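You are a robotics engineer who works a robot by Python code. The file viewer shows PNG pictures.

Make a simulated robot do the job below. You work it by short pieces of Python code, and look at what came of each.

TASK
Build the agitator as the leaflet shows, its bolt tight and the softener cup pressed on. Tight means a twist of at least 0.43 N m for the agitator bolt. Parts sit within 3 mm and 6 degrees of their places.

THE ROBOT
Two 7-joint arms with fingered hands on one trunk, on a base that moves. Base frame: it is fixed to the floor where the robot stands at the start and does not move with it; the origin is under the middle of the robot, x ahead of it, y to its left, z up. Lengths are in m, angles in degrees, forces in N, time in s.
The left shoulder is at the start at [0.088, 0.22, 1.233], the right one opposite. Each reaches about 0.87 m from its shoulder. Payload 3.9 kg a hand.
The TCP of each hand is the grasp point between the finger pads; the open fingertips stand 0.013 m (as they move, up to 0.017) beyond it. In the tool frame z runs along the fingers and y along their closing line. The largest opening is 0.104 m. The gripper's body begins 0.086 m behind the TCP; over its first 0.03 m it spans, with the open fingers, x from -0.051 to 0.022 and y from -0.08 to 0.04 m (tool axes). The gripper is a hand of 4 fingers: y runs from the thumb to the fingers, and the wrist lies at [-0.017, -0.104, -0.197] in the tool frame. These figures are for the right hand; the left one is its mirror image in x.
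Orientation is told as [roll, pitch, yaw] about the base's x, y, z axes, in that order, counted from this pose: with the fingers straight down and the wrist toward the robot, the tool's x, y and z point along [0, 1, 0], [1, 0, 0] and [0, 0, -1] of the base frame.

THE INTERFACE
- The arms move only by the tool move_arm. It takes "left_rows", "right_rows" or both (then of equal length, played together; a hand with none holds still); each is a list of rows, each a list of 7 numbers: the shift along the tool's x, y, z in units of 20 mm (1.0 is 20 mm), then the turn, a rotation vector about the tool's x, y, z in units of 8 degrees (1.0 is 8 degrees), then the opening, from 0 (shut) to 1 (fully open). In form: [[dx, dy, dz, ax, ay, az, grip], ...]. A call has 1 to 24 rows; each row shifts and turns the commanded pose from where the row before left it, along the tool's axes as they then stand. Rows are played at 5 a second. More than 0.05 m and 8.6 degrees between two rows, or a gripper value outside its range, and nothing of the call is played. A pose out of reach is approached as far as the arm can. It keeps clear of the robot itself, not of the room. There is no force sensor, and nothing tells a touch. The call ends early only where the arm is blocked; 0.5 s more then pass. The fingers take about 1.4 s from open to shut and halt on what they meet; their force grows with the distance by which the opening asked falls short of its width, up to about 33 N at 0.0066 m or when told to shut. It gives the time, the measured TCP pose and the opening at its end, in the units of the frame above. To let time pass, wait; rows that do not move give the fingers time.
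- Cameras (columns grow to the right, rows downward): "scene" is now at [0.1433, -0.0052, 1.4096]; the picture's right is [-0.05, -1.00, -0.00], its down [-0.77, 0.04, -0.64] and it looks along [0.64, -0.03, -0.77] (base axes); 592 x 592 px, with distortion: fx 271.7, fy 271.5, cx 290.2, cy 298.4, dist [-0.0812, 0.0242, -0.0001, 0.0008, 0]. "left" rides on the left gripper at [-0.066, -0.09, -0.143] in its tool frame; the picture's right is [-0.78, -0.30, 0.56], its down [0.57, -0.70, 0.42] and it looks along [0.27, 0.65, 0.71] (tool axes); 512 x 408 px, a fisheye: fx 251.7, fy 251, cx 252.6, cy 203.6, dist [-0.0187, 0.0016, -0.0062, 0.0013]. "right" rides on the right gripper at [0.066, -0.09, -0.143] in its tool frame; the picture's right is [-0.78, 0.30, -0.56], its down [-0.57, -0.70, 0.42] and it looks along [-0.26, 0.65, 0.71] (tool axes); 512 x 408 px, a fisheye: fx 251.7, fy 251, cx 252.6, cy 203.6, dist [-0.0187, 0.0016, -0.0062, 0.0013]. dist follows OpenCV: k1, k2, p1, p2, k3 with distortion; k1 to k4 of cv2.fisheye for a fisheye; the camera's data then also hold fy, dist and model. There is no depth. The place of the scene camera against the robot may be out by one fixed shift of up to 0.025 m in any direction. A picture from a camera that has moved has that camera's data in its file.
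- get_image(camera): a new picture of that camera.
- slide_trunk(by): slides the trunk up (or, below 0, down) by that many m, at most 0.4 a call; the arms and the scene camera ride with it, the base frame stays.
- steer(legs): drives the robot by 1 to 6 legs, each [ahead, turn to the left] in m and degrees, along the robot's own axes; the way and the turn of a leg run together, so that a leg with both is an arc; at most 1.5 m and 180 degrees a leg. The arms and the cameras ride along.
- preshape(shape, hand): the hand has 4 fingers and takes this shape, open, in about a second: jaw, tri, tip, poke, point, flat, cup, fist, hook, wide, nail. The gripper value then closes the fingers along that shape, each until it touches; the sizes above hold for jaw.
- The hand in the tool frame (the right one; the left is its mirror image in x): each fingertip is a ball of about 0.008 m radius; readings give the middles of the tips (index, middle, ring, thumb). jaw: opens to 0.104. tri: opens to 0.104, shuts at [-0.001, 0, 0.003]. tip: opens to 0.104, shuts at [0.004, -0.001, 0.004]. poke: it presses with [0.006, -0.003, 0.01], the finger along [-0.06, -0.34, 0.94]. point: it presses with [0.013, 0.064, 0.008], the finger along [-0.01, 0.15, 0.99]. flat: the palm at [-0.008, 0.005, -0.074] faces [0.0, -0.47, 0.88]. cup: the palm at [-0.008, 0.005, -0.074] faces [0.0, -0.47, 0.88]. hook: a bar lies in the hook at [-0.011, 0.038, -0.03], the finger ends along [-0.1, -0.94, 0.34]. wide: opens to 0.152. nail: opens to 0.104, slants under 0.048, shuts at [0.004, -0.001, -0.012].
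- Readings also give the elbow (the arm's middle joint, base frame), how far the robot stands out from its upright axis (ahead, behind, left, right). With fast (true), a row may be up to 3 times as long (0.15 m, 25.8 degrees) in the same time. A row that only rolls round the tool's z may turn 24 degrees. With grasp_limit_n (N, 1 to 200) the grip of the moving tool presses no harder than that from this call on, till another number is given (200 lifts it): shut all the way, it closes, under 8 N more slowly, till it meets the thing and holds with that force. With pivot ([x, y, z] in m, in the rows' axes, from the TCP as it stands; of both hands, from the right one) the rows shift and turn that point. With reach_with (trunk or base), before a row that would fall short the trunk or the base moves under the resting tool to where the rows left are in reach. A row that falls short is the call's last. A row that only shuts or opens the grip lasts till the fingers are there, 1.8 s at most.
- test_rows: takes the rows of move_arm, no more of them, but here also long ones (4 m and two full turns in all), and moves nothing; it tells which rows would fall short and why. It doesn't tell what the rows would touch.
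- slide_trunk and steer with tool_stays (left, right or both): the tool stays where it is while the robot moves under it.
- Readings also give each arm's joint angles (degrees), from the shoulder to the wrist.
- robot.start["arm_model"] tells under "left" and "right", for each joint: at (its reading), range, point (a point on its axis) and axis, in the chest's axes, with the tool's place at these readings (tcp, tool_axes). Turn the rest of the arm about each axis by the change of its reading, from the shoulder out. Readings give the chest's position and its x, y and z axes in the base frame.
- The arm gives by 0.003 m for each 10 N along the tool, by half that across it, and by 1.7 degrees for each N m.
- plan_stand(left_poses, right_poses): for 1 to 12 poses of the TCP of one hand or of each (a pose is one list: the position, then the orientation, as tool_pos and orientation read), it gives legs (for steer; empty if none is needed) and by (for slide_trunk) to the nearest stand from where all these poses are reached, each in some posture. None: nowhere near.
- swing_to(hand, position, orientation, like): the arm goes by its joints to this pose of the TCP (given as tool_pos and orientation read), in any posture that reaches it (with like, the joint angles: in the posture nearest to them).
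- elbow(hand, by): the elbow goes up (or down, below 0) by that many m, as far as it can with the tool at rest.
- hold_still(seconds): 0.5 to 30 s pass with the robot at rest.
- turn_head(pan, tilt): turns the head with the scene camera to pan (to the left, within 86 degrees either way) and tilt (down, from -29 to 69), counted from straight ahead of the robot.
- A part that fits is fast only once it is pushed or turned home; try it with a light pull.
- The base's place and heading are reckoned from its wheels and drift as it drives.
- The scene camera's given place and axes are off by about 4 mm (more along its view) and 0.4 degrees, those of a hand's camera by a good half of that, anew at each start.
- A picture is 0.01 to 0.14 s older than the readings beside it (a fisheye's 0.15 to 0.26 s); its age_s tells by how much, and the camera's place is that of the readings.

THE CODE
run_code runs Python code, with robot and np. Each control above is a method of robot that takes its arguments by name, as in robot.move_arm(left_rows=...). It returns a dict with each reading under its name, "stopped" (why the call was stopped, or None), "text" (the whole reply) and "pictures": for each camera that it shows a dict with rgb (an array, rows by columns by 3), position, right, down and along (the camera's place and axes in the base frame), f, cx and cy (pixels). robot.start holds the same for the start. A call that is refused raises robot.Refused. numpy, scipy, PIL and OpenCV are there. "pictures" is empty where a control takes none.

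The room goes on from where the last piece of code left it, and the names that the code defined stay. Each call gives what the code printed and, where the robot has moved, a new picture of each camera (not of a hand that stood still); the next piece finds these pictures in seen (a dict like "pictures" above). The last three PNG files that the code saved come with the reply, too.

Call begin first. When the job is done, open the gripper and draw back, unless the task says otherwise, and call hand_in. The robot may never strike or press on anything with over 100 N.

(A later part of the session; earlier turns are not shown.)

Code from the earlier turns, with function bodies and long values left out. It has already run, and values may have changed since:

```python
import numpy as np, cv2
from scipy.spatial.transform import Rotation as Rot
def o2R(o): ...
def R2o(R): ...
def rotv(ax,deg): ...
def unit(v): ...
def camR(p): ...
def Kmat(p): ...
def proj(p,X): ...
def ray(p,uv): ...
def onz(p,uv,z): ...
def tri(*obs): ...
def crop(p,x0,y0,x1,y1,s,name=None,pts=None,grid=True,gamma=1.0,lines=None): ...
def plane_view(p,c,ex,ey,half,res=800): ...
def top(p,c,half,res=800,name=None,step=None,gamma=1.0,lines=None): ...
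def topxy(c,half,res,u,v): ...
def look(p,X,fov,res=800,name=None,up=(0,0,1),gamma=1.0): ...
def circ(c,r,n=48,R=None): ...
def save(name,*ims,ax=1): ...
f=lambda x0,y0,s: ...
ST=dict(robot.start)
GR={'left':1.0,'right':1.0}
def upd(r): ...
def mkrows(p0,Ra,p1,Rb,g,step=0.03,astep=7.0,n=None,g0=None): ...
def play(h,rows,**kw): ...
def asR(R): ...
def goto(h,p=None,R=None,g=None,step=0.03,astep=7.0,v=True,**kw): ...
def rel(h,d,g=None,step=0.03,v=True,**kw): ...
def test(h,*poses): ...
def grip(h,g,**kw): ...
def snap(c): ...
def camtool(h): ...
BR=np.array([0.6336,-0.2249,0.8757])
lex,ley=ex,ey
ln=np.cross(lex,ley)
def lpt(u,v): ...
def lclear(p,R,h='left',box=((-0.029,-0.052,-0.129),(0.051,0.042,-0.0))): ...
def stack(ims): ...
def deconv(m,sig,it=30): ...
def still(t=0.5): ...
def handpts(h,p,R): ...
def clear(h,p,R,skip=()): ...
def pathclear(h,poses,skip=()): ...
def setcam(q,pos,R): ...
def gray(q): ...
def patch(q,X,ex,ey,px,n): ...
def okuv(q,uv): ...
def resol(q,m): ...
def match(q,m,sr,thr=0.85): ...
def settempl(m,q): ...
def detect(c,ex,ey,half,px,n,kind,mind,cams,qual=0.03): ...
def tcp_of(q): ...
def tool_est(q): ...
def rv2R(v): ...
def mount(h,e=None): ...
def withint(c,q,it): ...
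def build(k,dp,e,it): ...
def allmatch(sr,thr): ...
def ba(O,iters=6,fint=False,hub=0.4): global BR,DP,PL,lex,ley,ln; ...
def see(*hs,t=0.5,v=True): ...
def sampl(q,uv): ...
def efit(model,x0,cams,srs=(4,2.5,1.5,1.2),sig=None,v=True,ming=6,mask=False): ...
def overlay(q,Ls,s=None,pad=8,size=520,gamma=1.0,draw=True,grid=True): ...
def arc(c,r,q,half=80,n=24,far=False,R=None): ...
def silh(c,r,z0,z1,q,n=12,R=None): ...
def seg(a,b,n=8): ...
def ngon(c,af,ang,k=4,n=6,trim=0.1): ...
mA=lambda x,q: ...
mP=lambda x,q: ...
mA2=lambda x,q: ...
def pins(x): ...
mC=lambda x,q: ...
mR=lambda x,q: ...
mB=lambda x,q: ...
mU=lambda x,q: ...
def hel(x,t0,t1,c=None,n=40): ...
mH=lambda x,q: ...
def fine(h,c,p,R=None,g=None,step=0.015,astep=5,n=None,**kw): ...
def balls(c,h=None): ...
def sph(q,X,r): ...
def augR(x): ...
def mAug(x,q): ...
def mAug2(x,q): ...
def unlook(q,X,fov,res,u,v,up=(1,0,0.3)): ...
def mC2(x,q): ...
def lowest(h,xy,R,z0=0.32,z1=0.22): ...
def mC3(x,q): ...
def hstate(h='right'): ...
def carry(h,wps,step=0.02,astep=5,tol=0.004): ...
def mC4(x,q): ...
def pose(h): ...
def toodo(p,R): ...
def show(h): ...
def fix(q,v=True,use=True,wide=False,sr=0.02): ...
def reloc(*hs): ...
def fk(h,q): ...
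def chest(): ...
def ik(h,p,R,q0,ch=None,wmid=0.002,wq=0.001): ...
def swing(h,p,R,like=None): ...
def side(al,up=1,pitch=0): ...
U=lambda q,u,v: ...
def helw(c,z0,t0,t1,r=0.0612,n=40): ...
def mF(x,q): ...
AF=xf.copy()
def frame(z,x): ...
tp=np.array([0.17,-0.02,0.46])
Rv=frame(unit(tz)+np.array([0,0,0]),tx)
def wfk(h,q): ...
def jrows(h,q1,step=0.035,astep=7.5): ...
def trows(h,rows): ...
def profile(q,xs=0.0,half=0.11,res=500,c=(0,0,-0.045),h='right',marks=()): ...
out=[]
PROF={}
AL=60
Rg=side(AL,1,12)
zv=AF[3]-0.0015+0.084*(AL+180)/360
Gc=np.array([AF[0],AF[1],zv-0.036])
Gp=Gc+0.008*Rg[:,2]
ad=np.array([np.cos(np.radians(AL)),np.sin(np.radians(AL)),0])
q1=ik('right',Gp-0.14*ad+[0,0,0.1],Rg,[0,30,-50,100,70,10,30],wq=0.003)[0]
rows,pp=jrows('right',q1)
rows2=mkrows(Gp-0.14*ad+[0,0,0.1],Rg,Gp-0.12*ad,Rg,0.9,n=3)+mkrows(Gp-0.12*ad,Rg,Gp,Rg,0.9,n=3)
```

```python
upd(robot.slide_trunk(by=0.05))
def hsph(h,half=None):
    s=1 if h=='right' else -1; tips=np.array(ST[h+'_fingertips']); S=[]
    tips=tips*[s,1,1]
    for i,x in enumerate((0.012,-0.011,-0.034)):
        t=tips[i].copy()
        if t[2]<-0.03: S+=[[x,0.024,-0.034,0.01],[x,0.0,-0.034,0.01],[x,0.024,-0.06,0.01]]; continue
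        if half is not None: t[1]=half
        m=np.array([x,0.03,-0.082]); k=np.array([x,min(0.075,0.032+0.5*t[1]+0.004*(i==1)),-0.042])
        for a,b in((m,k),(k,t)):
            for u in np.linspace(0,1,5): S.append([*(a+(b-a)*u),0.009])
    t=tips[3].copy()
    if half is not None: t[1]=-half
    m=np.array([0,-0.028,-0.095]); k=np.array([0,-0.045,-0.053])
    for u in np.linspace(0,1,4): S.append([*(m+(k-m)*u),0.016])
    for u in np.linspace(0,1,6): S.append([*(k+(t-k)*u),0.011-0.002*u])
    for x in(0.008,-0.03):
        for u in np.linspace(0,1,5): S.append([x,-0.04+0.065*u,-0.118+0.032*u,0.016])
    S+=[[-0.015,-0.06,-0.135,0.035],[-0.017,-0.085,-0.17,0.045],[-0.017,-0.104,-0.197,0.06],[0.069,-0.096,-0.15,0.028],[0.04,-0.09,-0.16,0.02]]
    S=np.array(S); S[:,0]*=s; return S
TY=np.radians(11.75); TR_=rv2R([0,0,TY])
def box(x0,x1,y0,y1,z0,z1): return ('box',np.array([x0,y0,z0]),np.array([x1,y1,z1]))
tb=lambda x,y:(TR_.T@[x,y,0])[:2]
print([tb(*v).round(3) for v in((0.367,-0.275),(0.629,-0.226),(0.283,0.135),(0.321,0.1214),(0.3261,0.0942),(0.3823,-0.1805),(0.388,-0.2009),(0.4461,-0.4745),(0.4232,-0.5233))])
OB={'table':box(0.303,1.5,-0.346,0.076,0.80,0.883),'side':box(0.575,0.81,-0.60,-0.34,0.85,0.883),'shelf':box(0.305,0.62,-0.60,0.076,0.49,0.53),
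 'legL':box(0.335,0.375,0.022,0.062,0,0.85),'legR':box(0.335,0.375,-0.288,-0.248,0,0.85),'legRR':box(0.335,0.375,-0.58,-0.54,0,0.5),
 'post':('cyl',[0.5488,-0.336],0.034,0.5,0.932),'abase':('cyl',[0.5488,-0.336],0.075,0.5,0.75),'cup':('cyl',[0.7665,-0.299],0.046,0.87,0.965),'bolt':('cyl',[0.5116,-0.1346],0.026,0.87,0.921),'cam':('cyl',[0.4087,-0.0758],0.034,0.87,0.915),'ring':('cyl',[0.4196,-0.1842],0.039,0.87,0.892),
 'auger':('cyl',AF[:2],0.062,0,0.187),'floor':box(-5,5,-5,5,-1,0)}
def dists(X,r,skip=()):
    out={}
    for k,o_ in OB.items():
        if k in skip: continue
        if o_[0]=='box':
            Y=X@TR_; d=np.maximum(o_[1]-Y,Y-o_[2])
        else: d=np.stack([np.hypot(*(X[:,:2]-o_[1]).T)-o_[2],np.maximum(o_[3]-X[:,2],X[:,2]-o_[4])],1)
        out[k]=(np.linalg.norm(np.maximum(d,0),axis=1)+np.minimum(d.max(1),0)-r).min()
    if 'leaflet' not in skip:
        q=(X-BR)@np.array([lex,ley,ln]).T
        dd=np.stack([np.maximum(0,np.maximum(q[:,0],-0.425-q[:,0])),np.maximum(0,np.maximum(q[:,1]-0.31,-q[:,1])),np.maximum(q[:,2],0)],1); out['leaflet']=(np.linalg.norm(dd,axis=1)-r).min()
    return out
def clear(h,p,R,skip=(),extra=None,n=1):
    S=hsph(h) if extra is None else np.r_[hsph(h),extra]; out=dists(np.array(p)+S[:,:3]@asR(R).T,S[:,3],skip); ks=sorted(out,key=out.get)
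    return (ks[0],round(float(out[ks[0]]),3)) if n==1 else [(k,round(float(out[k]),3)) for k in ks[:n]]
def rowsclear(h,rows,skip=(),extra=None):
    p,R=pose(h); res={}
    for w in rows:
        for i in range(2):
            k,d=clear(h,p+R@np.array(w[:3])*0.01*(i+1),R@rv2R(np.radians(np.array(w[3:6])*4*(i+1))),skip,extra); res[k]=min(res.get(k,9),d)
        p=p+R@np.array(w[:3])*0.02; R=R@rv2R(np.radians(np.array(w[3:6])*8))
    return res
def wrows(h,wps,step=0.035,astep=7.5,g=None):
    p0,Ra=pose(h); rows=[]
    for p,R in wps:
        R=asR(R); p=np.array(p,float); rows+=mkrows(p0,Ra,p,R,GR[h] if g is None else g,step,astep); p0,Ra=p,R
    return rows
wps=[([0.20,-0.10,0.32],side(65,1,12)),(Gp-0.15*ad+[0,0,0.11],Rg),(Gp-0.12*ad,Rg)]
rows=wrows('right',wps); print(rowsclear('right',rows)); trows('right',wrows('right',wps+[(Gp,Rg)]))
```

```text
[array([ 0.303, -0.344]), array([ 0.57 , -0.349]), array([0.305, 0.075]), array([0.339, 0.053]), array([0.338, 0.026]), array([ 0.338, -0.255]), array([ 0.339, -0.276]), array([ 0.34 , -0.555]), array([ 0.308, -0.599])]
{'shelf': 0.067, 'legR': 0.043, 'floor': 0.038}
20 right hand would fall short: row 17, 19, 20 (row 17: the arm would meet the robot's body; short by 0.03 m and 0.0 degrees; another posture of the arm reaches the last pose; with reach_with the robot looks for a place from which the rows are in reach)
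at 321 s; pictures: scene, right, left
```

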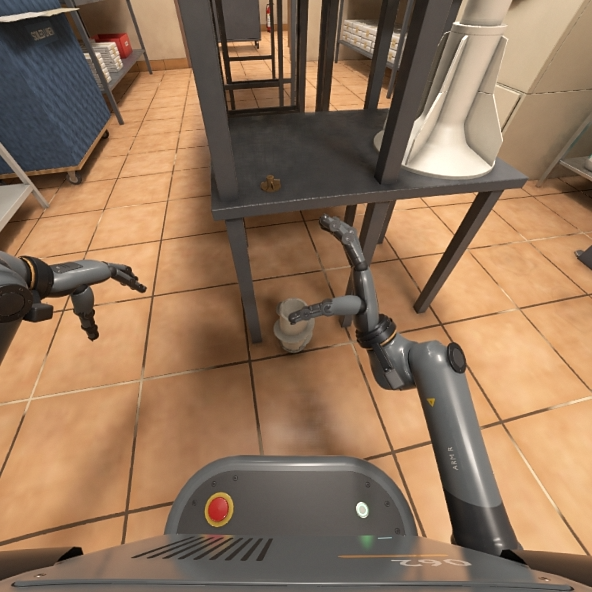

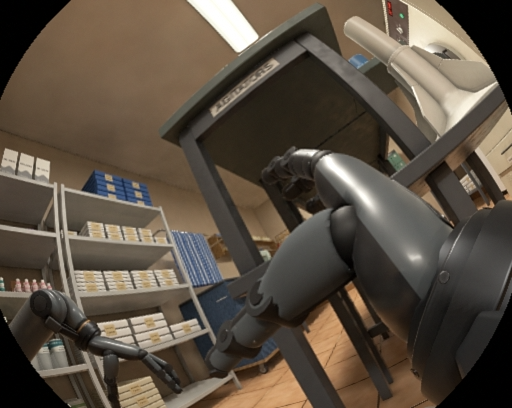

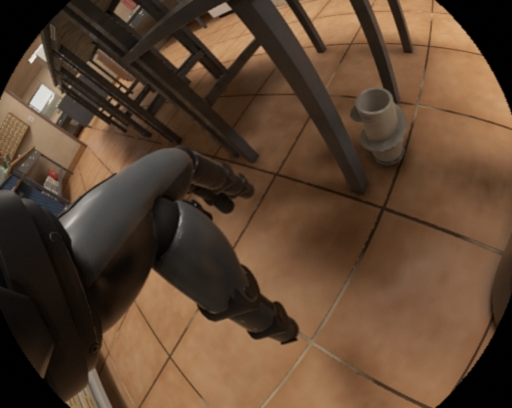

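```python
play('right',wrows('right',wps[:2])); show('right')
upd(robot.elbow(hand='right',by=0.07)); show('right')
trows('right',wrows('right',wps[2:]+[(Gp,Rg)]))
```

```text
right pos [ 0.2573 -0.1328  0.191 ] ori [ 78.3  -0.2 -29.8] gap 0.1363 q [-11.3, 26.7, -18.4, 99.3, 120.8, -5.0, -17.0] elb [-0.237 -0.345  0.361] t 325.7
right pos [ 0.2583 -0.1323  0.1918] ori [ 78.3  -0.2 -30. ] gap 0.1363 q [-8.9, 31.0, -19.2, 94.7, 156.4, -7.1, -48.1] elb [-0.226 -0.366  0.369] t 327.0
8 right hand would fall short: row 6, 7, 8 (row 6: the arm would meet the robot's body; short by 0.02 m and 0.0 degrees; another posture of the arm reaches the last pose; with reach_with the robot looks for a place from which the rows are in reach)
at 327 s; pictures: scene, right
```

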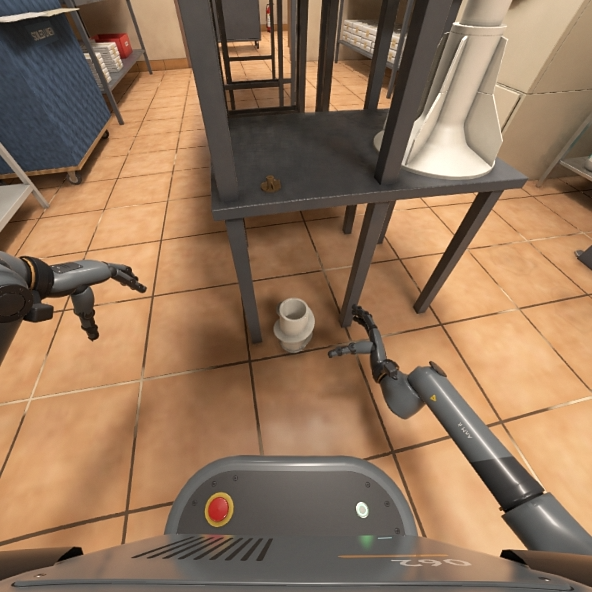

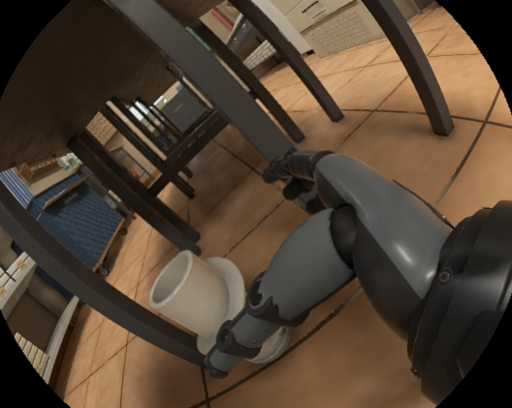

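```python
def jclear(h,q1,skip=(),extra=None):
    q0=np.array(ST[h+'_joint angles']); res={}; P_=[]
    for t in np.linspace(0,1,21):
        p,R,pts=wfk(h,q0+(np.array(q1)-q0)*t); k,d=clear(h,p,R,skip,extra); res[k]=min(res.get(k,9),d); P_.append(p)
        X=np.linspace(pts[3],pts[5],8); o_=dists(X,0.055,skip); k=min(o_,key=o_.get); res['arm-'+k]=min(res.get('arm-'+k,9),round(float(o_[k]),3))
    return res,np.array(P_[::4]).round(3).tolist()
pt=np.array([0.235,-0.14,0.21])
q1=ik('right',pt,Rg,[10,55,-55,95,110,30,20],wq=0.003); print(q1); print(jclear('right',q1[0]))
```

```text
(array([  6.,  56., -54., 109., 106.,  31.,  23.]), 0.0, array([-0.16, -0.45,  0.44]), array([ 0.05, -0.26,  0.23]))
({'legR': 0.05, 'arm-floor': 0.16}, [[0.257, -0.131, 0.192], [0.251, -0.12, 0.177], [0.248, -0.119, 0.17], [0.246, -0.125, 0.173], [0.243, -0.133, 0.187], [0.237, -0.138, 0.21]])
at 327 s; pictures: none, as the robot has not moved
```

```python
swing('right',pt,Rg,like=q1[0])
trows('right',wrows('right',[(Gp-0.13*ad+[0,0,0.05],Rg),(Gp-0.12*ad,Rg),(Gp,Rg)]))
lw=[([0.20,0.22,0.20],[0,0,-35]),([0.21,0.19,0.13],[0,0,-40])]
rows=wrows('left',lw); print(rowsclear('left',rows)); trows('left',rows)
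```

```text
right pos [ 0.2351 -0.1402  0.2094] ori [ 78.1   0.1 -30.2] gap 0.1357 q [3.7, 55.1, -51.4, 109.3, 105.7, 29.1, 22.0] elb [-0.17  -0.447  0.439] t 331.2
9 every row is in reach
{'shelf': 0.163, 'legL': 0.046}
10 every row is in reach
at 332 s; pictures: scene, right
```

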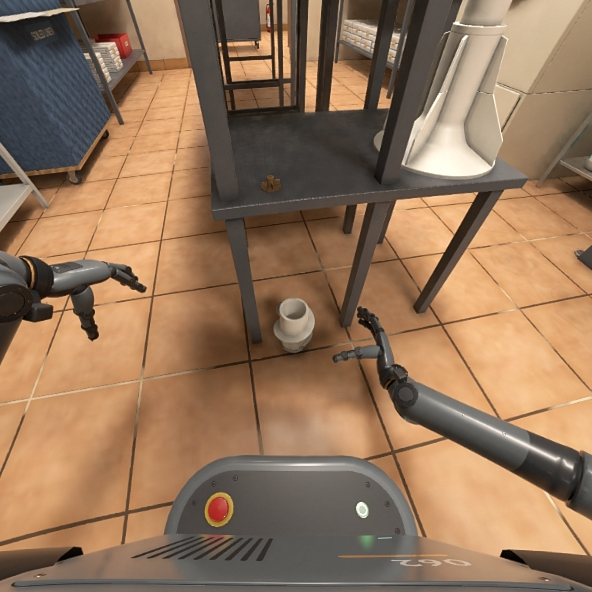

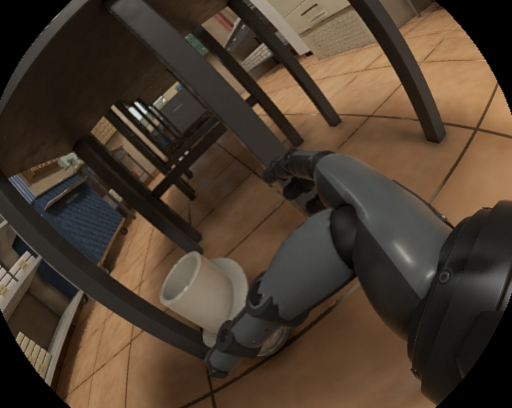

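```python
play('left',wrows('left',[([0.19,0.22,0.20],[0,0,-35]),([0.19,0.19,0.13],[0,0,-40])])); show('left')
play('right',wrows('right',[(Gp-0.13*ad+[0,0,0.05],Rg),(Gp-0.12*ad,Rg)],step=0.02)); show('right')
s,r,l=see('scene','right','left')
xf=efit(mF,AF,[s,r,l],srs=(3,2,1.5,1.2),ming=4,mask=True)
save('a.png',*[overlay(q,mF(xf,q)+[helw(xf,xf[3],-120,480)],size=520,gamma=0.7,pad=14) for q in (s,r,l)])
```

```text
left pos [0.1912 0.1897 0.1302] ori [  0.    0.2 -39.9] gap 0.0942 q [-6.3, 32.9, -24.8, 109.7, 34.6, -52.5, -13.6] elb [-0.212  0.372  0.367] t 336.2
right pos [ 0.2696 -0.1056  0.0813] ori [ 78.1  -0.1 -30. ] gap 0.1357 q [15.2, 31.1, -65.5, 68.5, 78.6, 37.5, 49.9] elb [-0.111 -0.347  0.376] t 338.4
[scene #78] n=20 res=0.15 corr mm [-0.2  0.6 -0.4] yaw 0.01 sd [0.68 0.89 0.68] tool [-0.1211 -0.001   0.8023] 
[right #79] n=0 res=0.00 corr mm [0. 0. 0.] yaw 0.0 sd [0.6 0.6 0.6] tool [ 0.2697 -0.1062  0.0805] [ 77.93   0.07 -30.12]
[left #80] n=0 res=0.00 corr mm [0. 0. 0.] yaw 0.0 sd [0.6 0.6 0.6] tool [0.1912 0.1901 0.1313] [  0.03   0.07 -39.83]
fit [ 0.3263 -0.0082  0.1863  0.062 ] sd*1000 [0.14 0.13 0.06 0.1 ] n 308 / 405 med 0.23
at 340 s; pictures: scene, right, left, a.png
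```

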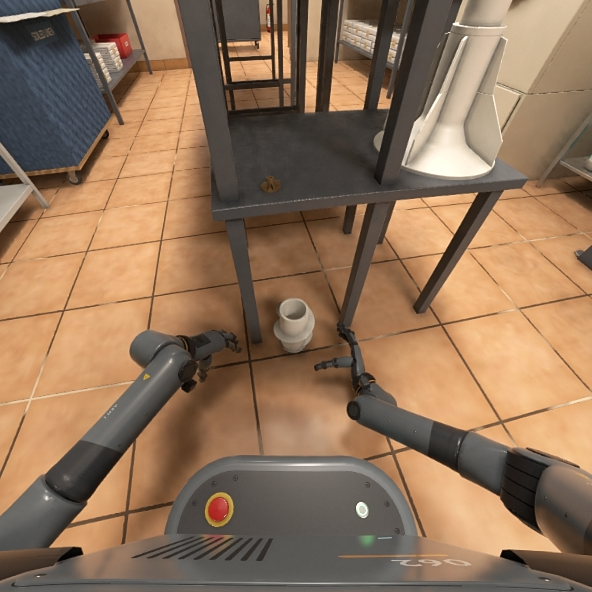

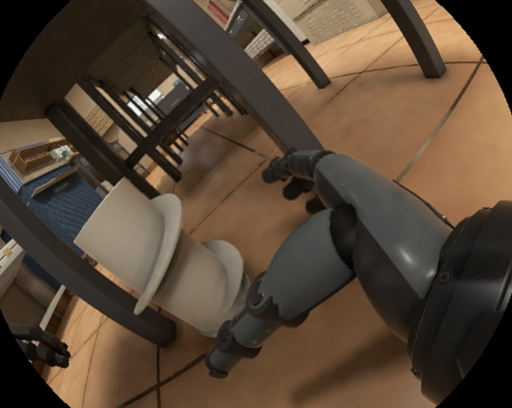

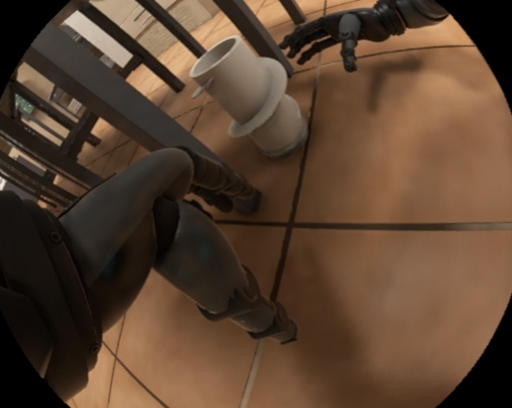

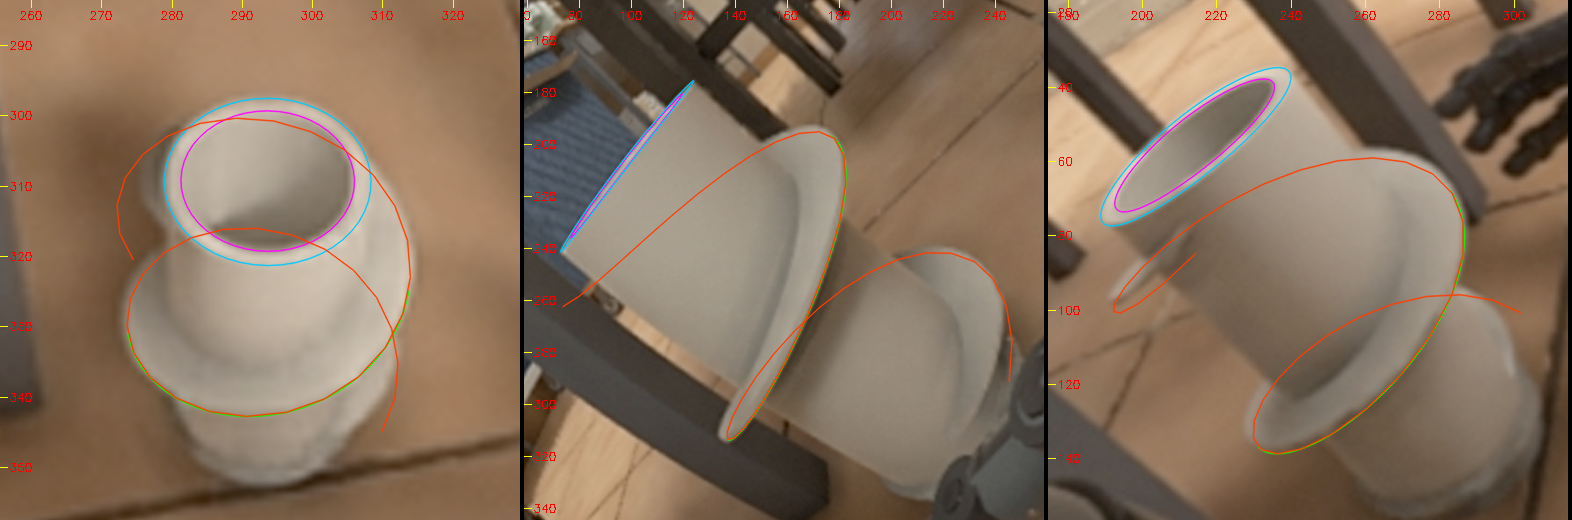

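```python
AF=xf.copy(); Gc=np.array([AF[0],AF[1],0.085]); Gp=Gc+0.008*Rg[:,2]
goto('right',Gp-0.04*ad,Rg,step=0.015); goto('right',Gp,Rg,step=0.008)
s,r,l=see('scene','right','left')
save('a.png',*[overlay(q,mF(xf,q)+[helw(xf,xf[3],-120,480)]+[sph(q,b,0.008) for b in balls(r)],size=520,gamma=0.7,pad=14) for q in (s,r,l)])
```

```text
right pos [ 0.3099 -0.0363  0.0831] ori [ 78.3  -0.3 -29.5] gap 0.1357 q [22.3, 19.2, -66.1, 56.4, 80.6, 36.4, 48.2] elb [-0.074 -0.282  0.365] t 343.4
   err mm [-0.3 -0.2 -0.2] deg 0.66
right pos [ 0.3293 -0.0022  0.0827] ori [ 77.8  -0.1 -30.1] gap 0.1357 q [25.9, 12.0, -65.1, 48.2, 81.2, 35.3, 47.5] elb [-0.061 -0.247  0.368] t 345.1
   err mm [-0.9 -0.8 -0.6] deg 0.24
[scene #81] n=17 res=0.16 corr mm [-0.2  1.  -0.8] yaw 0.01 sd [0.72 0.95 0.7 ] tool [-0.1211 -0.0005  0.8017] 
[right #82] n=0 res=0.00 corr mm [0. 0. 0.] yaw 0.0 sd [0.6 0.6 0.6] tool [ 0.3295 -0.0027  0.0829] [ 77.78  -0.15 -30.08]
[left #83] n=0 res=0.00 corr mm [0. 0. 0.] yaw 0.0 sd [0.6 0.6 0.6] tool [0.1912 0.1901 0.1312] [  0.03   0.07 -39.83]
at 347 s; pictures: scene, right, a.png
```

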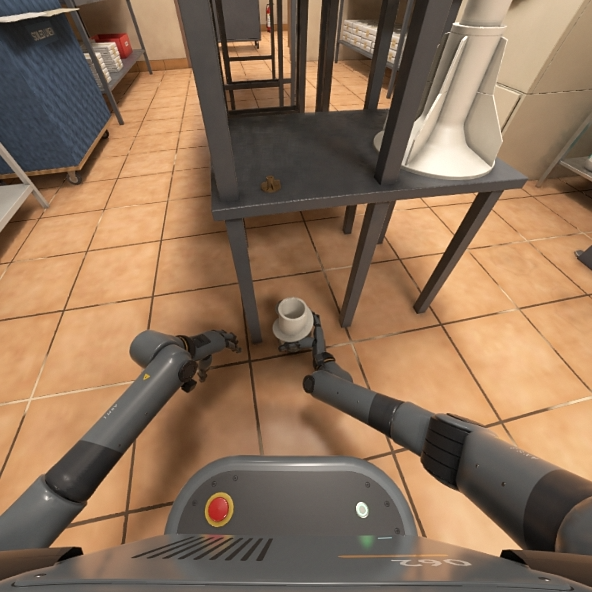

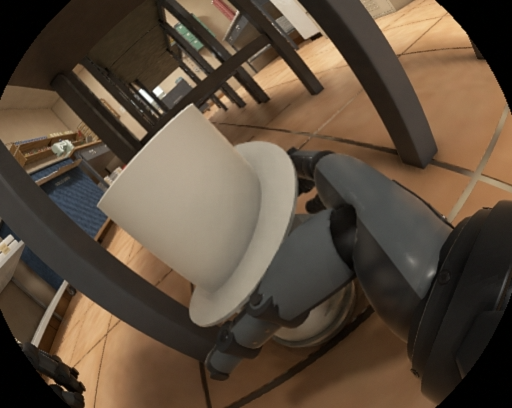

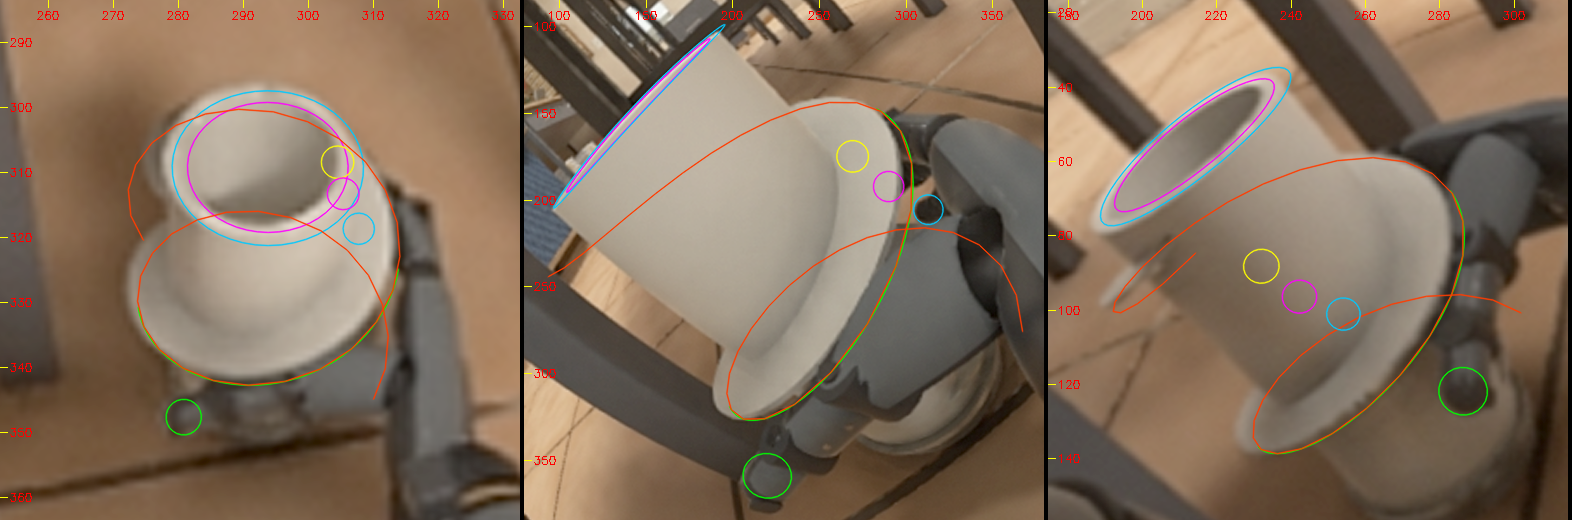

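```python
AUL=0.1855
def vane(t0,t1,dz=0,r=0.0615,n=30):
    t=np.radians(np.linspace(t0,t1,n)); return np.stack([r*np.cos(t),r*np.sin(t),0.1243+dz+0.084*t/2/np.pi],1)
def augpose(x,Rb): return np.array(x[:3]),rv2R(x[3:6])@Rb
def augmodel(c,R,q,parts='bsv'):
    T=lambda L:L@R.T+c; d=R.T@(q['position']-c); az=np.degrees(np.arctan2(d[1],d[0])); out=[]
    vz=lambda t:0.1243+0.084*t/360
    if 'b' in parts:
        if d[2]<-0.01: out+=[T(circ([0,0,0],0.0346)),T(circ([0,0,0],0.0412))]
        else: out+=[arc(c,0.0412,q,75,R=R)]
    if 't' in parts:
        if d[2]>AUL+0.01: out+=[T(circ([0,0,AUL],0.0346)),T(circ([0,0,AUL],0.0412))]
        else: out+=[arc(c+R[:,2]*AUL,0.0412,q,75,R=R)]
    if 's' in parts:
        b=np.degrees(np.arccos(0.0412/np.hypot(d[0],d[1])))
        for sg in(1,-1):
            t=az+sg*b; zs=sorted([vz(t+360*k) for k in range(-3,3) if -480<t+360*k<175]); e=[-0.01]+zs+[0.18]
            for z0,z1 in zip(e[:-1],e[1:]):
                if z1-z0>0.04: out.append(T(np.array([[0.0412*np.cos(np.radians(t)),0.0412*np.sin(np.radians(t)),z] for z in np.linspace(z0+0.013,z1-0.016,14)])))
    if 'v' in parts:
        for k in range(-2,2):
            t0,t1=max(az+360*k-85,-380),min(az+360*k+85,70)
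            if t1-t0>20: out.append(T(vane(t0,t1,0 if d[2]<vz((t0+t1)/2) else -0.003)))
    return out
def augfit(c,R,cams,parts='bsv',srs=(5,3,2,1.5,1.2),sig=(.01,.01,.01,.1,.1,.1),mask=True,name='a.png'):
    # freeze which curves are used, then move them rigidly
    L0={id(q):[(L-c)@R for L in augmodel(c,R,q,parts)] for q in cams}
    m=lambda x,q:[L@(rv2R(x[3:])@R).T+x[:3] for L in L0[id(q)]]
    x=efit(m,[*c,0,0,0],cams,srs=srs,ming=4,mask=mask,sig=sig); c2,R2=x[:3],rv2R(x[3:])@R
    if name: save(name,*[overlay(q,augmodel(c2,R2,q,parts),size=520,gamma=0.7,pad=14) for q in cams])
    print('bottom',c2,'axis',R2[:,2],'top',c2+AUL*R2[:,2],'yaw',np.degrees(np.arctan2(R2[1,0],R2[0,0])).round(1)); return c2,R2
ac,aR=augfit(AF[:3]+[0.003,0.003,0],rotv([1,0,0],180),[s,r,l])
```

```text
fit [ 0.3296 -0.005   0.1863  0.0025  0.0018 -0.1011] sd*1000 [ 0.17  0.11  0.08  1.65  2.35 21.91] n 320 / 458 med 0.24
bottom [ 0.3296 -0.005   0.1863] axis [-0.0016  0.0026 -1.    ] top [ 0.3293 -0.0045  0.0008] yaw -5.8
at 347 s; pictures: a.png
```

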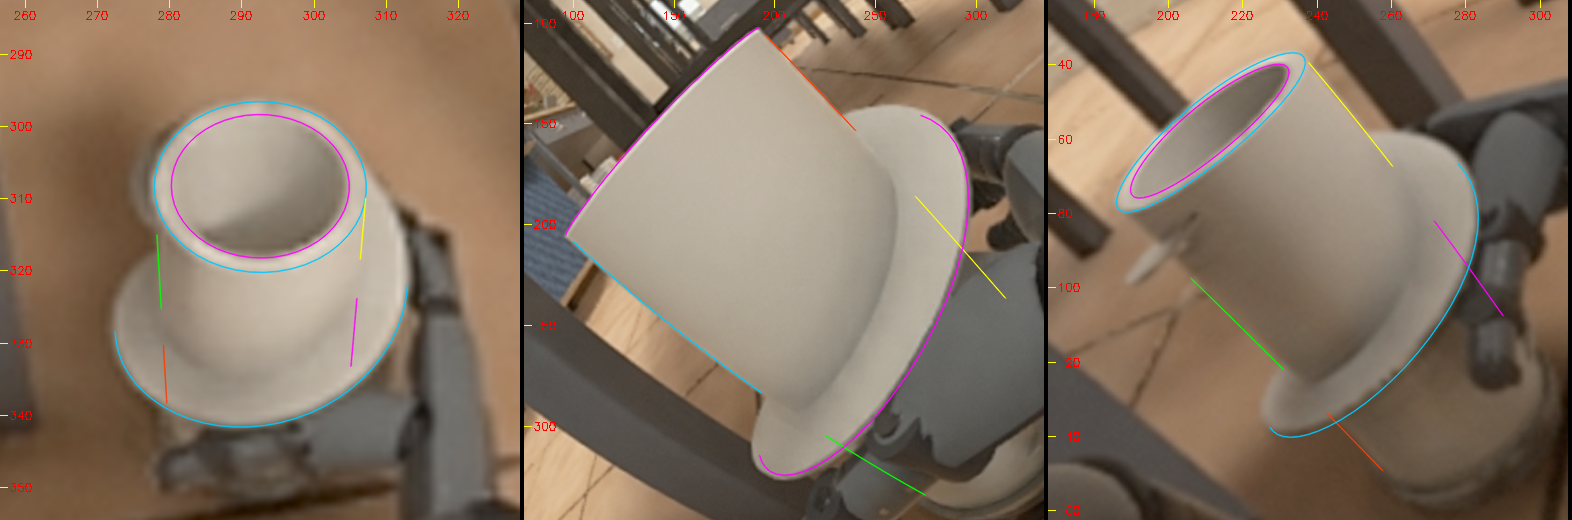

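```python
Rg=side(AL,1,5); Gc=np.array([ac[0],ac[1],0.0845])
goto('right',Gc-0.002*Rg[:,2],Rg,step=0.004,astep=2); goto('right',Gc+0.009*Rg[:,2],Rg,step=0.003)
s,r,l=see('scene','right','left')
ac,aR=augfit(ac,aR,[s,r,l]); print(r['tR'].T@(ac+aR[:,2]*0.102-r['tp']))
```

```text
right pos [ 0.3308 -0.0055  0.0854] ori [ 84.7   0.3 -30.2] gap 0.1359 q [29.8, 4.4, -73.4, 30.6, 75.2, 46.6, 67.4] elb [-0.05  -0.199  0.375] t 349.8
   err mm [2.2 1.2 0.7] deg 0.47
right pos [ 0.3323 -0.0001  0.0877] ori [ 85.3   0.1 -30.2] gap 0.1359 q [35.1, 1.5, -89.9, 24.9, 91.6, 51.5, 69.7] elb [-0.034 -0.186  0.382] t 352.9
   err mm [-1.8 -2.9  4. ] deg 0.37
[scene #84] n=20 res=0.15 corr mm [ 0.1  0.7 -0.7] yaw 0.01 sd [0.59 0.84 0.61] tool [-0.1209 -0.0008  0.8007] 
[right #85] n=0 res=0.00 corr mm [0. 0. 0.] yaw 0.0 sd [0.6 0.6 0.6] tool [ 0.3321 -0.0001  0.0872] [ 85.28   0.12 -30.2 ]
[left #86] n=0 res=0.00 corr mm [0. 0. 0.] yaw 0.0 sd [0.6 0.6 0.6] tool [0.1912 0.1901 0.1312] [  0.03   0.07 -39.83]
fit [ 0.3286 -0.005   0.1864 -0.0055  0.004  -0.1118] sd*1000 [ 0.13  0.1   0.07  1.58  1.95 14.67] n 331 / 458 med 0.21
bottom [ 0.3286 -0.005   0.1864] axis [-0.0057 -0.0025 -1.    ] top [ 0.3275 -0.0055  0.0009] yaw -12.2
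[-0.0033 -0.001  -0.0063]
at 354 s; pictures: scene, right, a.png
```

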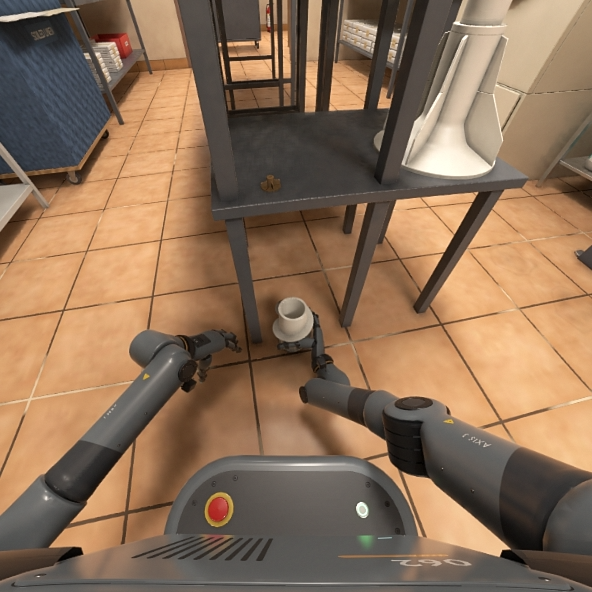

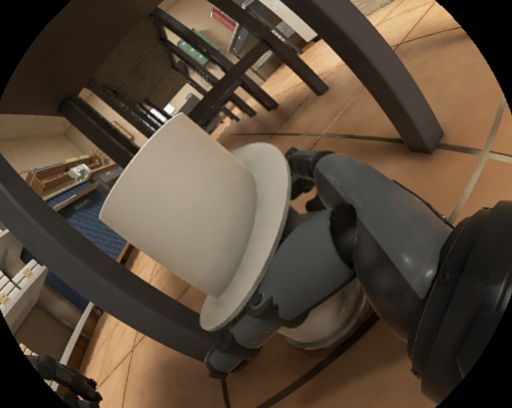

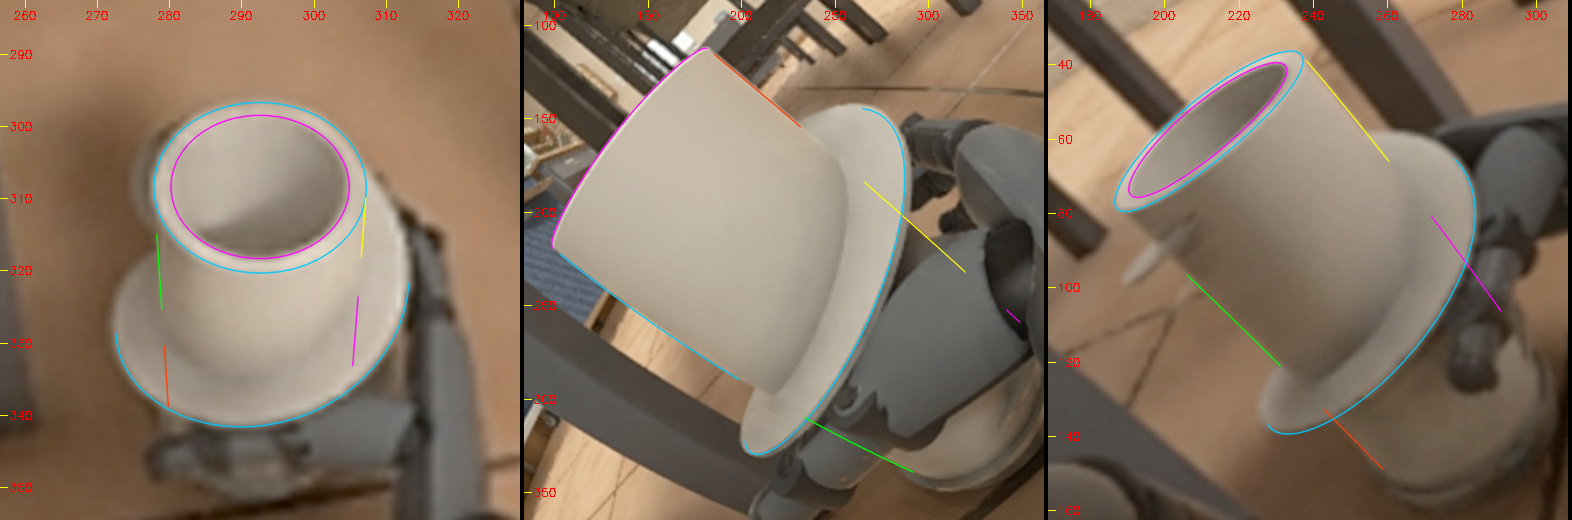

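```python
upd(robot.slide_trunk(by=-0.025,tool_stays='right')); show('right'); show('left')
goto('right',Gc+0.008*Rg[:,2]+[0,0,0.0005],Rg,step=0.003)
grip('right',0.0,grasp_limit_n=6); still(1.5); hstate()
s,r,l=see('scene','right','left')
ac,aR=augfit(ac,aR,[s,r,l]); print(r['tR'].T@(ac+aR[:,2]*0.102-r['tp']))
```

```text
right pos [ 0.3323 -0.0001  0.0882] ori [ 85.3   0.1 -30.2] gap 0.1359 q [35.3, 15.0, -85.7, 49.5, 98.3, 49.3, 54.9] elb [-0.027 -0.251  0.367] t 357.6
left pos [0.1907 0.1889 0.1065] ori [  0.    0.1 -39.9] gap 0.0942 q [-6.4, 32.9, -24.8, 109.6, 34.6, -52.4, -13.7] elb [-0.213  0.368  0.348] t 357.6
right pos [0.3336 0.0033 0.0839] ori [ 84.9  -0.2 -29.7] gap 0.1359 q [35.6, 13.5, -86.2, 46.8, 97.1, 49.1, 56.4] elb [-0.025 -0.246  0.366] t 358.5
   err mm [-0.   1.4 -0.4] deg 0.38
right gap 0.1074 tips [[0.011, 0.0462, 0.0061], [-0.0104, 0.0378, 0.0047], [-0.0351, 0.0669, -0.004], [-0.0014, -0.0707, -0.0034]]
t 363.8 gap 0.1069 tips mm [[11.0, 46.2, 6.1], [-10.4, 37.8, 4.7], [-36.4, 67.2, -4.6], [0.4, -69.5, -3.0]]
[scene #87] n=19 res=0.15 corr mm [-0.1  0.6 -0.4] yaw 0.0 sd [0.65 0.88 0.66] tool [-0.1211 -0.0009  0.7777] 
[right #88] n=0 res=0.00 corr mm [0. 0. 0.] yaw 0.0 sd [0.6 0.6 0.6] tool [0.3339 0.0027 0.0838] [ 84.93  -0.2  -29.76]
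[left #89] n=0 res=0.00 corr mm [0. 0. 0.] yaw 0.0 sd [0.6 0.6 0.6] tool [0.1911 0.1894 0.1061] [  0.04   0.07 -39.82]
fit [ 0.322  -0.0003  0.186  -0.0016  0.0023  0.0435] sd*1000 [ 0.12  0.08  0.07  1.59  1.85 19.42] n 323 / 458 med 0.2
bottom [ 0.322  -0.0003  0.186 ] axis [-0.0078 -0.0044 -1.    ] top [ 0.3205 -0.0011  0.0005] yaw -9.7
[-0.0006 -0.0093 -0.0092]
at 365 s; pictures: scene, right, left, a.png
```

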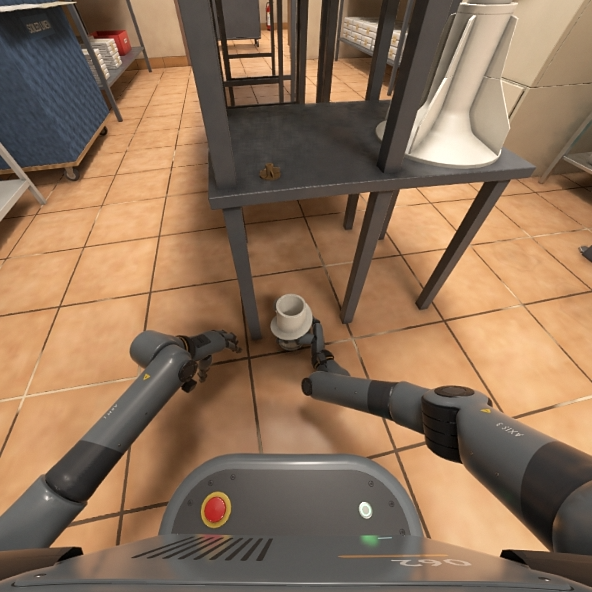

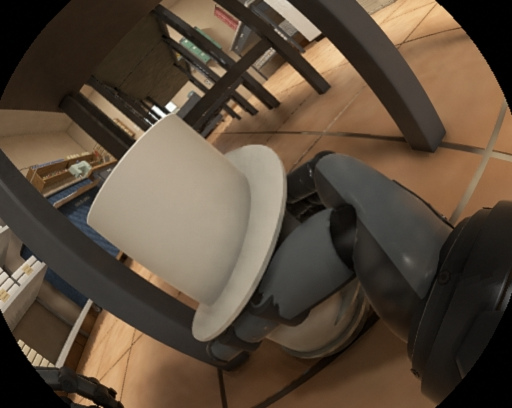

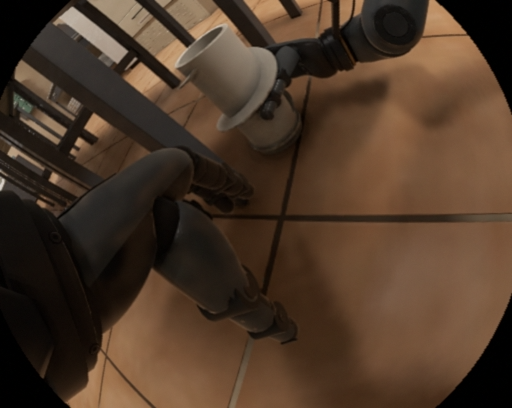

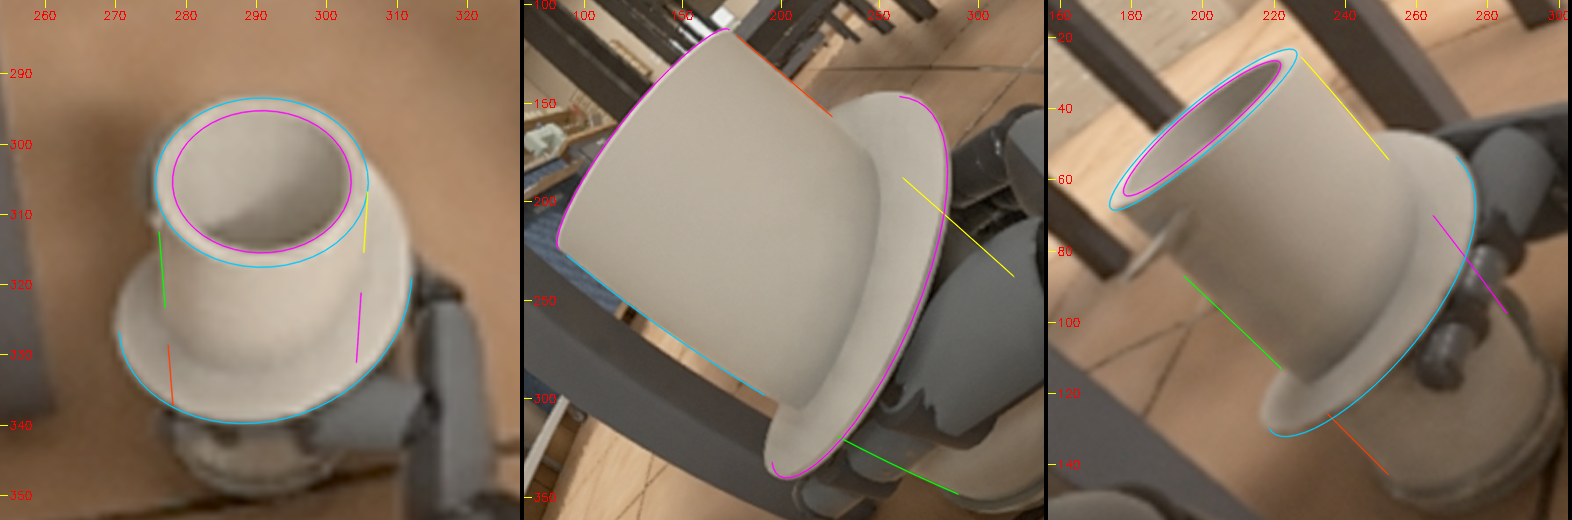

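```python
grip('right',0.9); still(0.5)
Rg=side(AL,1,4)@rotv([0,0,1],-6)
print('thumb dir z',-Rg[2,1])
cm=ac+aR[:,2]*0.102; Gc=np.array([cm[0],cm[1],0.0825])
goto('right',Gc+0.007*Rg[:,2],Rg,step=0.003,astep=2); goto('right',Gc+0.007*Rg[:,2],Rg)
grip('right',0.62,grasp_limit_n=5); still(1.5); hstate()
s,r,l=see('scene','right','left')
ac,aR=augfit(ac,aR,[s,r,l]); print(r['tR'].T@(ac+aR[:,2]*0.102-r['tp']))
```

```text
right gap 0.1365 tips [[0.0131, 0.0745, -0.008], [-0.0101, 0.076, -0.0065], [-0.0366, 0.0763, -0.01], [-0.0005, -0.0781, -0.0078]]
thumb dir z -0.10427383718471565
right pos [0.3244 0.0049 0.0824] ori [ 85.9  -6.1 -29.7] gap 0.1366 q [34.6, 9.2, -88.3, 39.6, 92.9, 55.0, 57.8] elb [-0.034 -0.224  0.356] t 370.3
   err mm [-0.3 -0.5  0.4] deg 0.19
right pos [0.3258 0.0055 0.08  ] ori [ 85.9  -6.1 -29.6] gap 0.1366 q [34.6, 8.3, -88.5, 37.9, 92.5, 55.0, 58.8] elb [-0.033 -0.219  0.358] t 371.1
   err mm [ 1.1  0.1 -2. ] deg 0.14
right gap 0.0922 tips [[0.012, 0.0543, 0.0038], [-0.0111, 0.0551, 0.0041], [-0.0355, 0.0571, -0.0002], [0.0004, -0.0569, 0.0015]]
t 375.2 gap 0.0912 tips mm [[12.0, 54.3, 3.8], [-11.1, 55.1, 4.1], [-33.8, 55.0, -0.6], [0.2, -55.4, 1.8]]
[scene #90] n=19 res=0.15 corr mm [-0.   0.7 -0.3] yaw 0.0 sd [0.66 0.89 0.67] tool [-0.1209 -0.0008  0.7767] 
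[right #91] n=0 res=0.00 corr mm [0. 0. 0.] yaw 0.0 sd [0.6 0.6 0.6] tool [0.3254 0.0052 0.0803] [ 85.87  -6.02 -29.7 ]
[left #92] n=0 res=0.00 corr mm [0. 0. 0.] yaw 0.0 sd [0.6 0.6 0.6] tool [0.1911 0.1894 0.106 ] [  0.04   0.08 -39.82]
fit [ 0.3165  0.0036  0.1859  0.0056 -0.0057  0.0953] sd*1000 [0.12 0.08 0.07 1.49 1.96 7.92] n 336 / 458 med 0.24
bottom [0.3165 0.0036 0.1859] axis [-0.002   0.0008 -1.    ] top [0.3161 0.0038 0.0004] yaw -4.2
[ 0.0038 -0.0068 -0.0061]
at 377 s; pictures: scene, right, a.png
```

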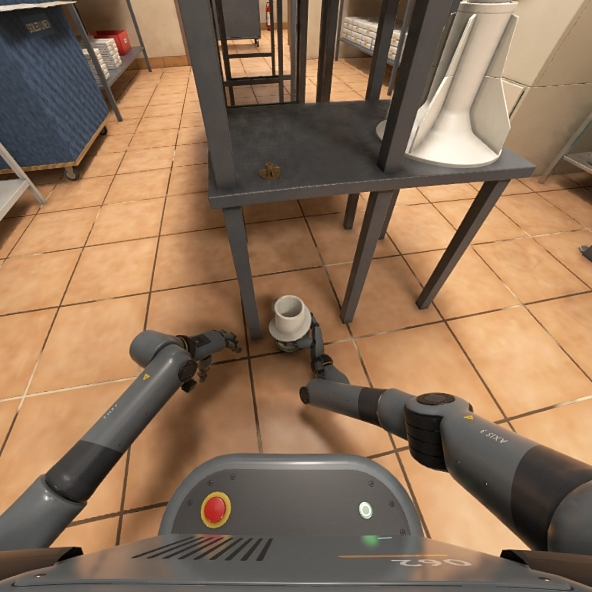

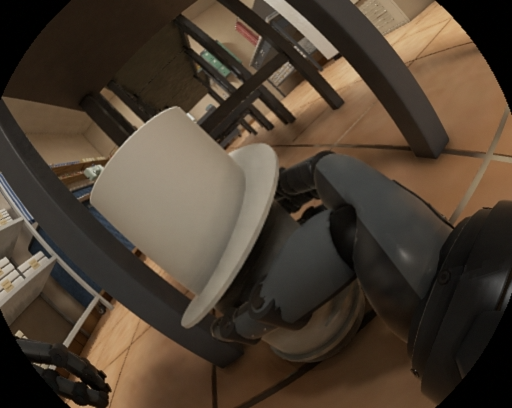

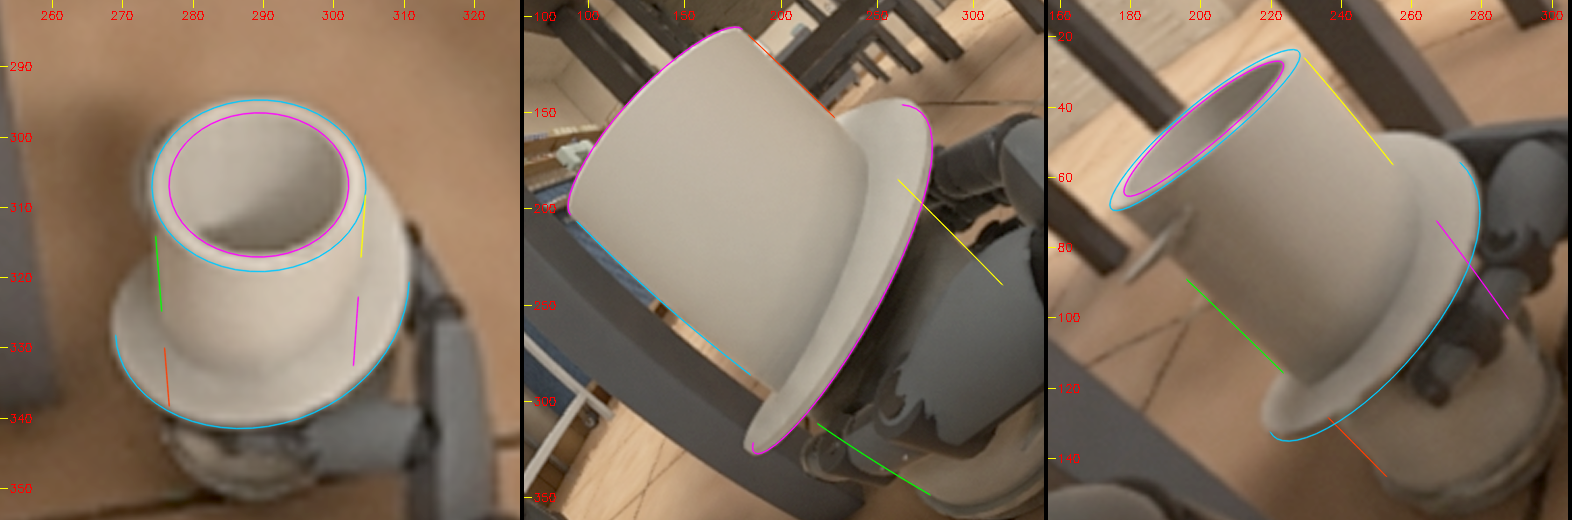

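```python
grip('right',0.0,grasp_limit_n=8); still(2); hstate()
s,r,l=see('scene','right','left')
ac,aR=augfit(ac,aR,[s,r,l])
def inhand(r): 
    c=r['tR'].T@(ac-r['tp']); a=r['tR'].T@aR[:,2]; print('in hand: mid',(c+a*0.1)*1000,'axis',a)
    for t in ST['right_fingertips']:
        d=np.array(t)-c; e=aR.T@r['tR']@d; th=np.degrees(np.arctan2(e[1],e[0])); print('  r %.1f d %.1f vane dz %.1f'%(np.hypot(*e[:2])*1000,e[2]*1000,((e[2]-0.1228-0.084*th/360+0.042)%0.084-0.042)*1000))
inhand(r)
```

```text
right gap 0.0861 tips [[0.0109, 0.0452, 0.004], [-0.0115, 0.0454, 0.0046], [-0.0345, 0.0565, -0.0006], [-0.0003, -0.0567, 0.0021]]
t 381.5 gap 0.0802 tips mm [[11.2, 40.8, 3.7], [-10.6, 38.9, 3.8], [-35.5, 56.2, 0.0], [-0.3, -56.7, 2.1]]
[scene #93] n=18 res=0.13 corr mm [-0.1  0.9 -0.4] yaw 0.0 sd [0.66 0.89 0.67] tool [-0.121  -0.0007  0.7766] 
[right #94] n=0 res=0.00 corr mm [0. 0. 0.] yaw 0.0 sd [0.6 0.6 0.6] tool [0.3252 0.0053 0.0803] [ 85.88  -6.09 -29.65]
[left #95] n=0 res=0.00 corr mm [0. 0. 0.] yaw 0.0 sd [0.6 0.6 0.6] tool [0.1911 0.1894 0.106 ] [  0.04   0.08 -39.82]
fit [ 0.319   0.0041  0.1859 -0.0003  0.0006 -0.0087] sd*1000 [0.13 0.09 0.07 1.67 2.08 8.96] n 327 / 458 med 0.22
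bottom [0.319  0.0041 0.1859] axis [-0.0026  0.0005 -1.    ] top [0.3185 0.0042 0.0004] yaw -4.7
in hand: mid [ 5.7793 -4.3792 -4.6523] axis [-0.9916 -0.1086  0.0705]
  r 45.2 d 90.3 vane dz -35.7
  r 45.4 d 112.1 vane dz -14.3
  r 64.8 d 134.7 vane dz 6.4
  r 51.7 d 112.2 vane dz 23.9
at 383 s; pictures: scene, right, a.png
```

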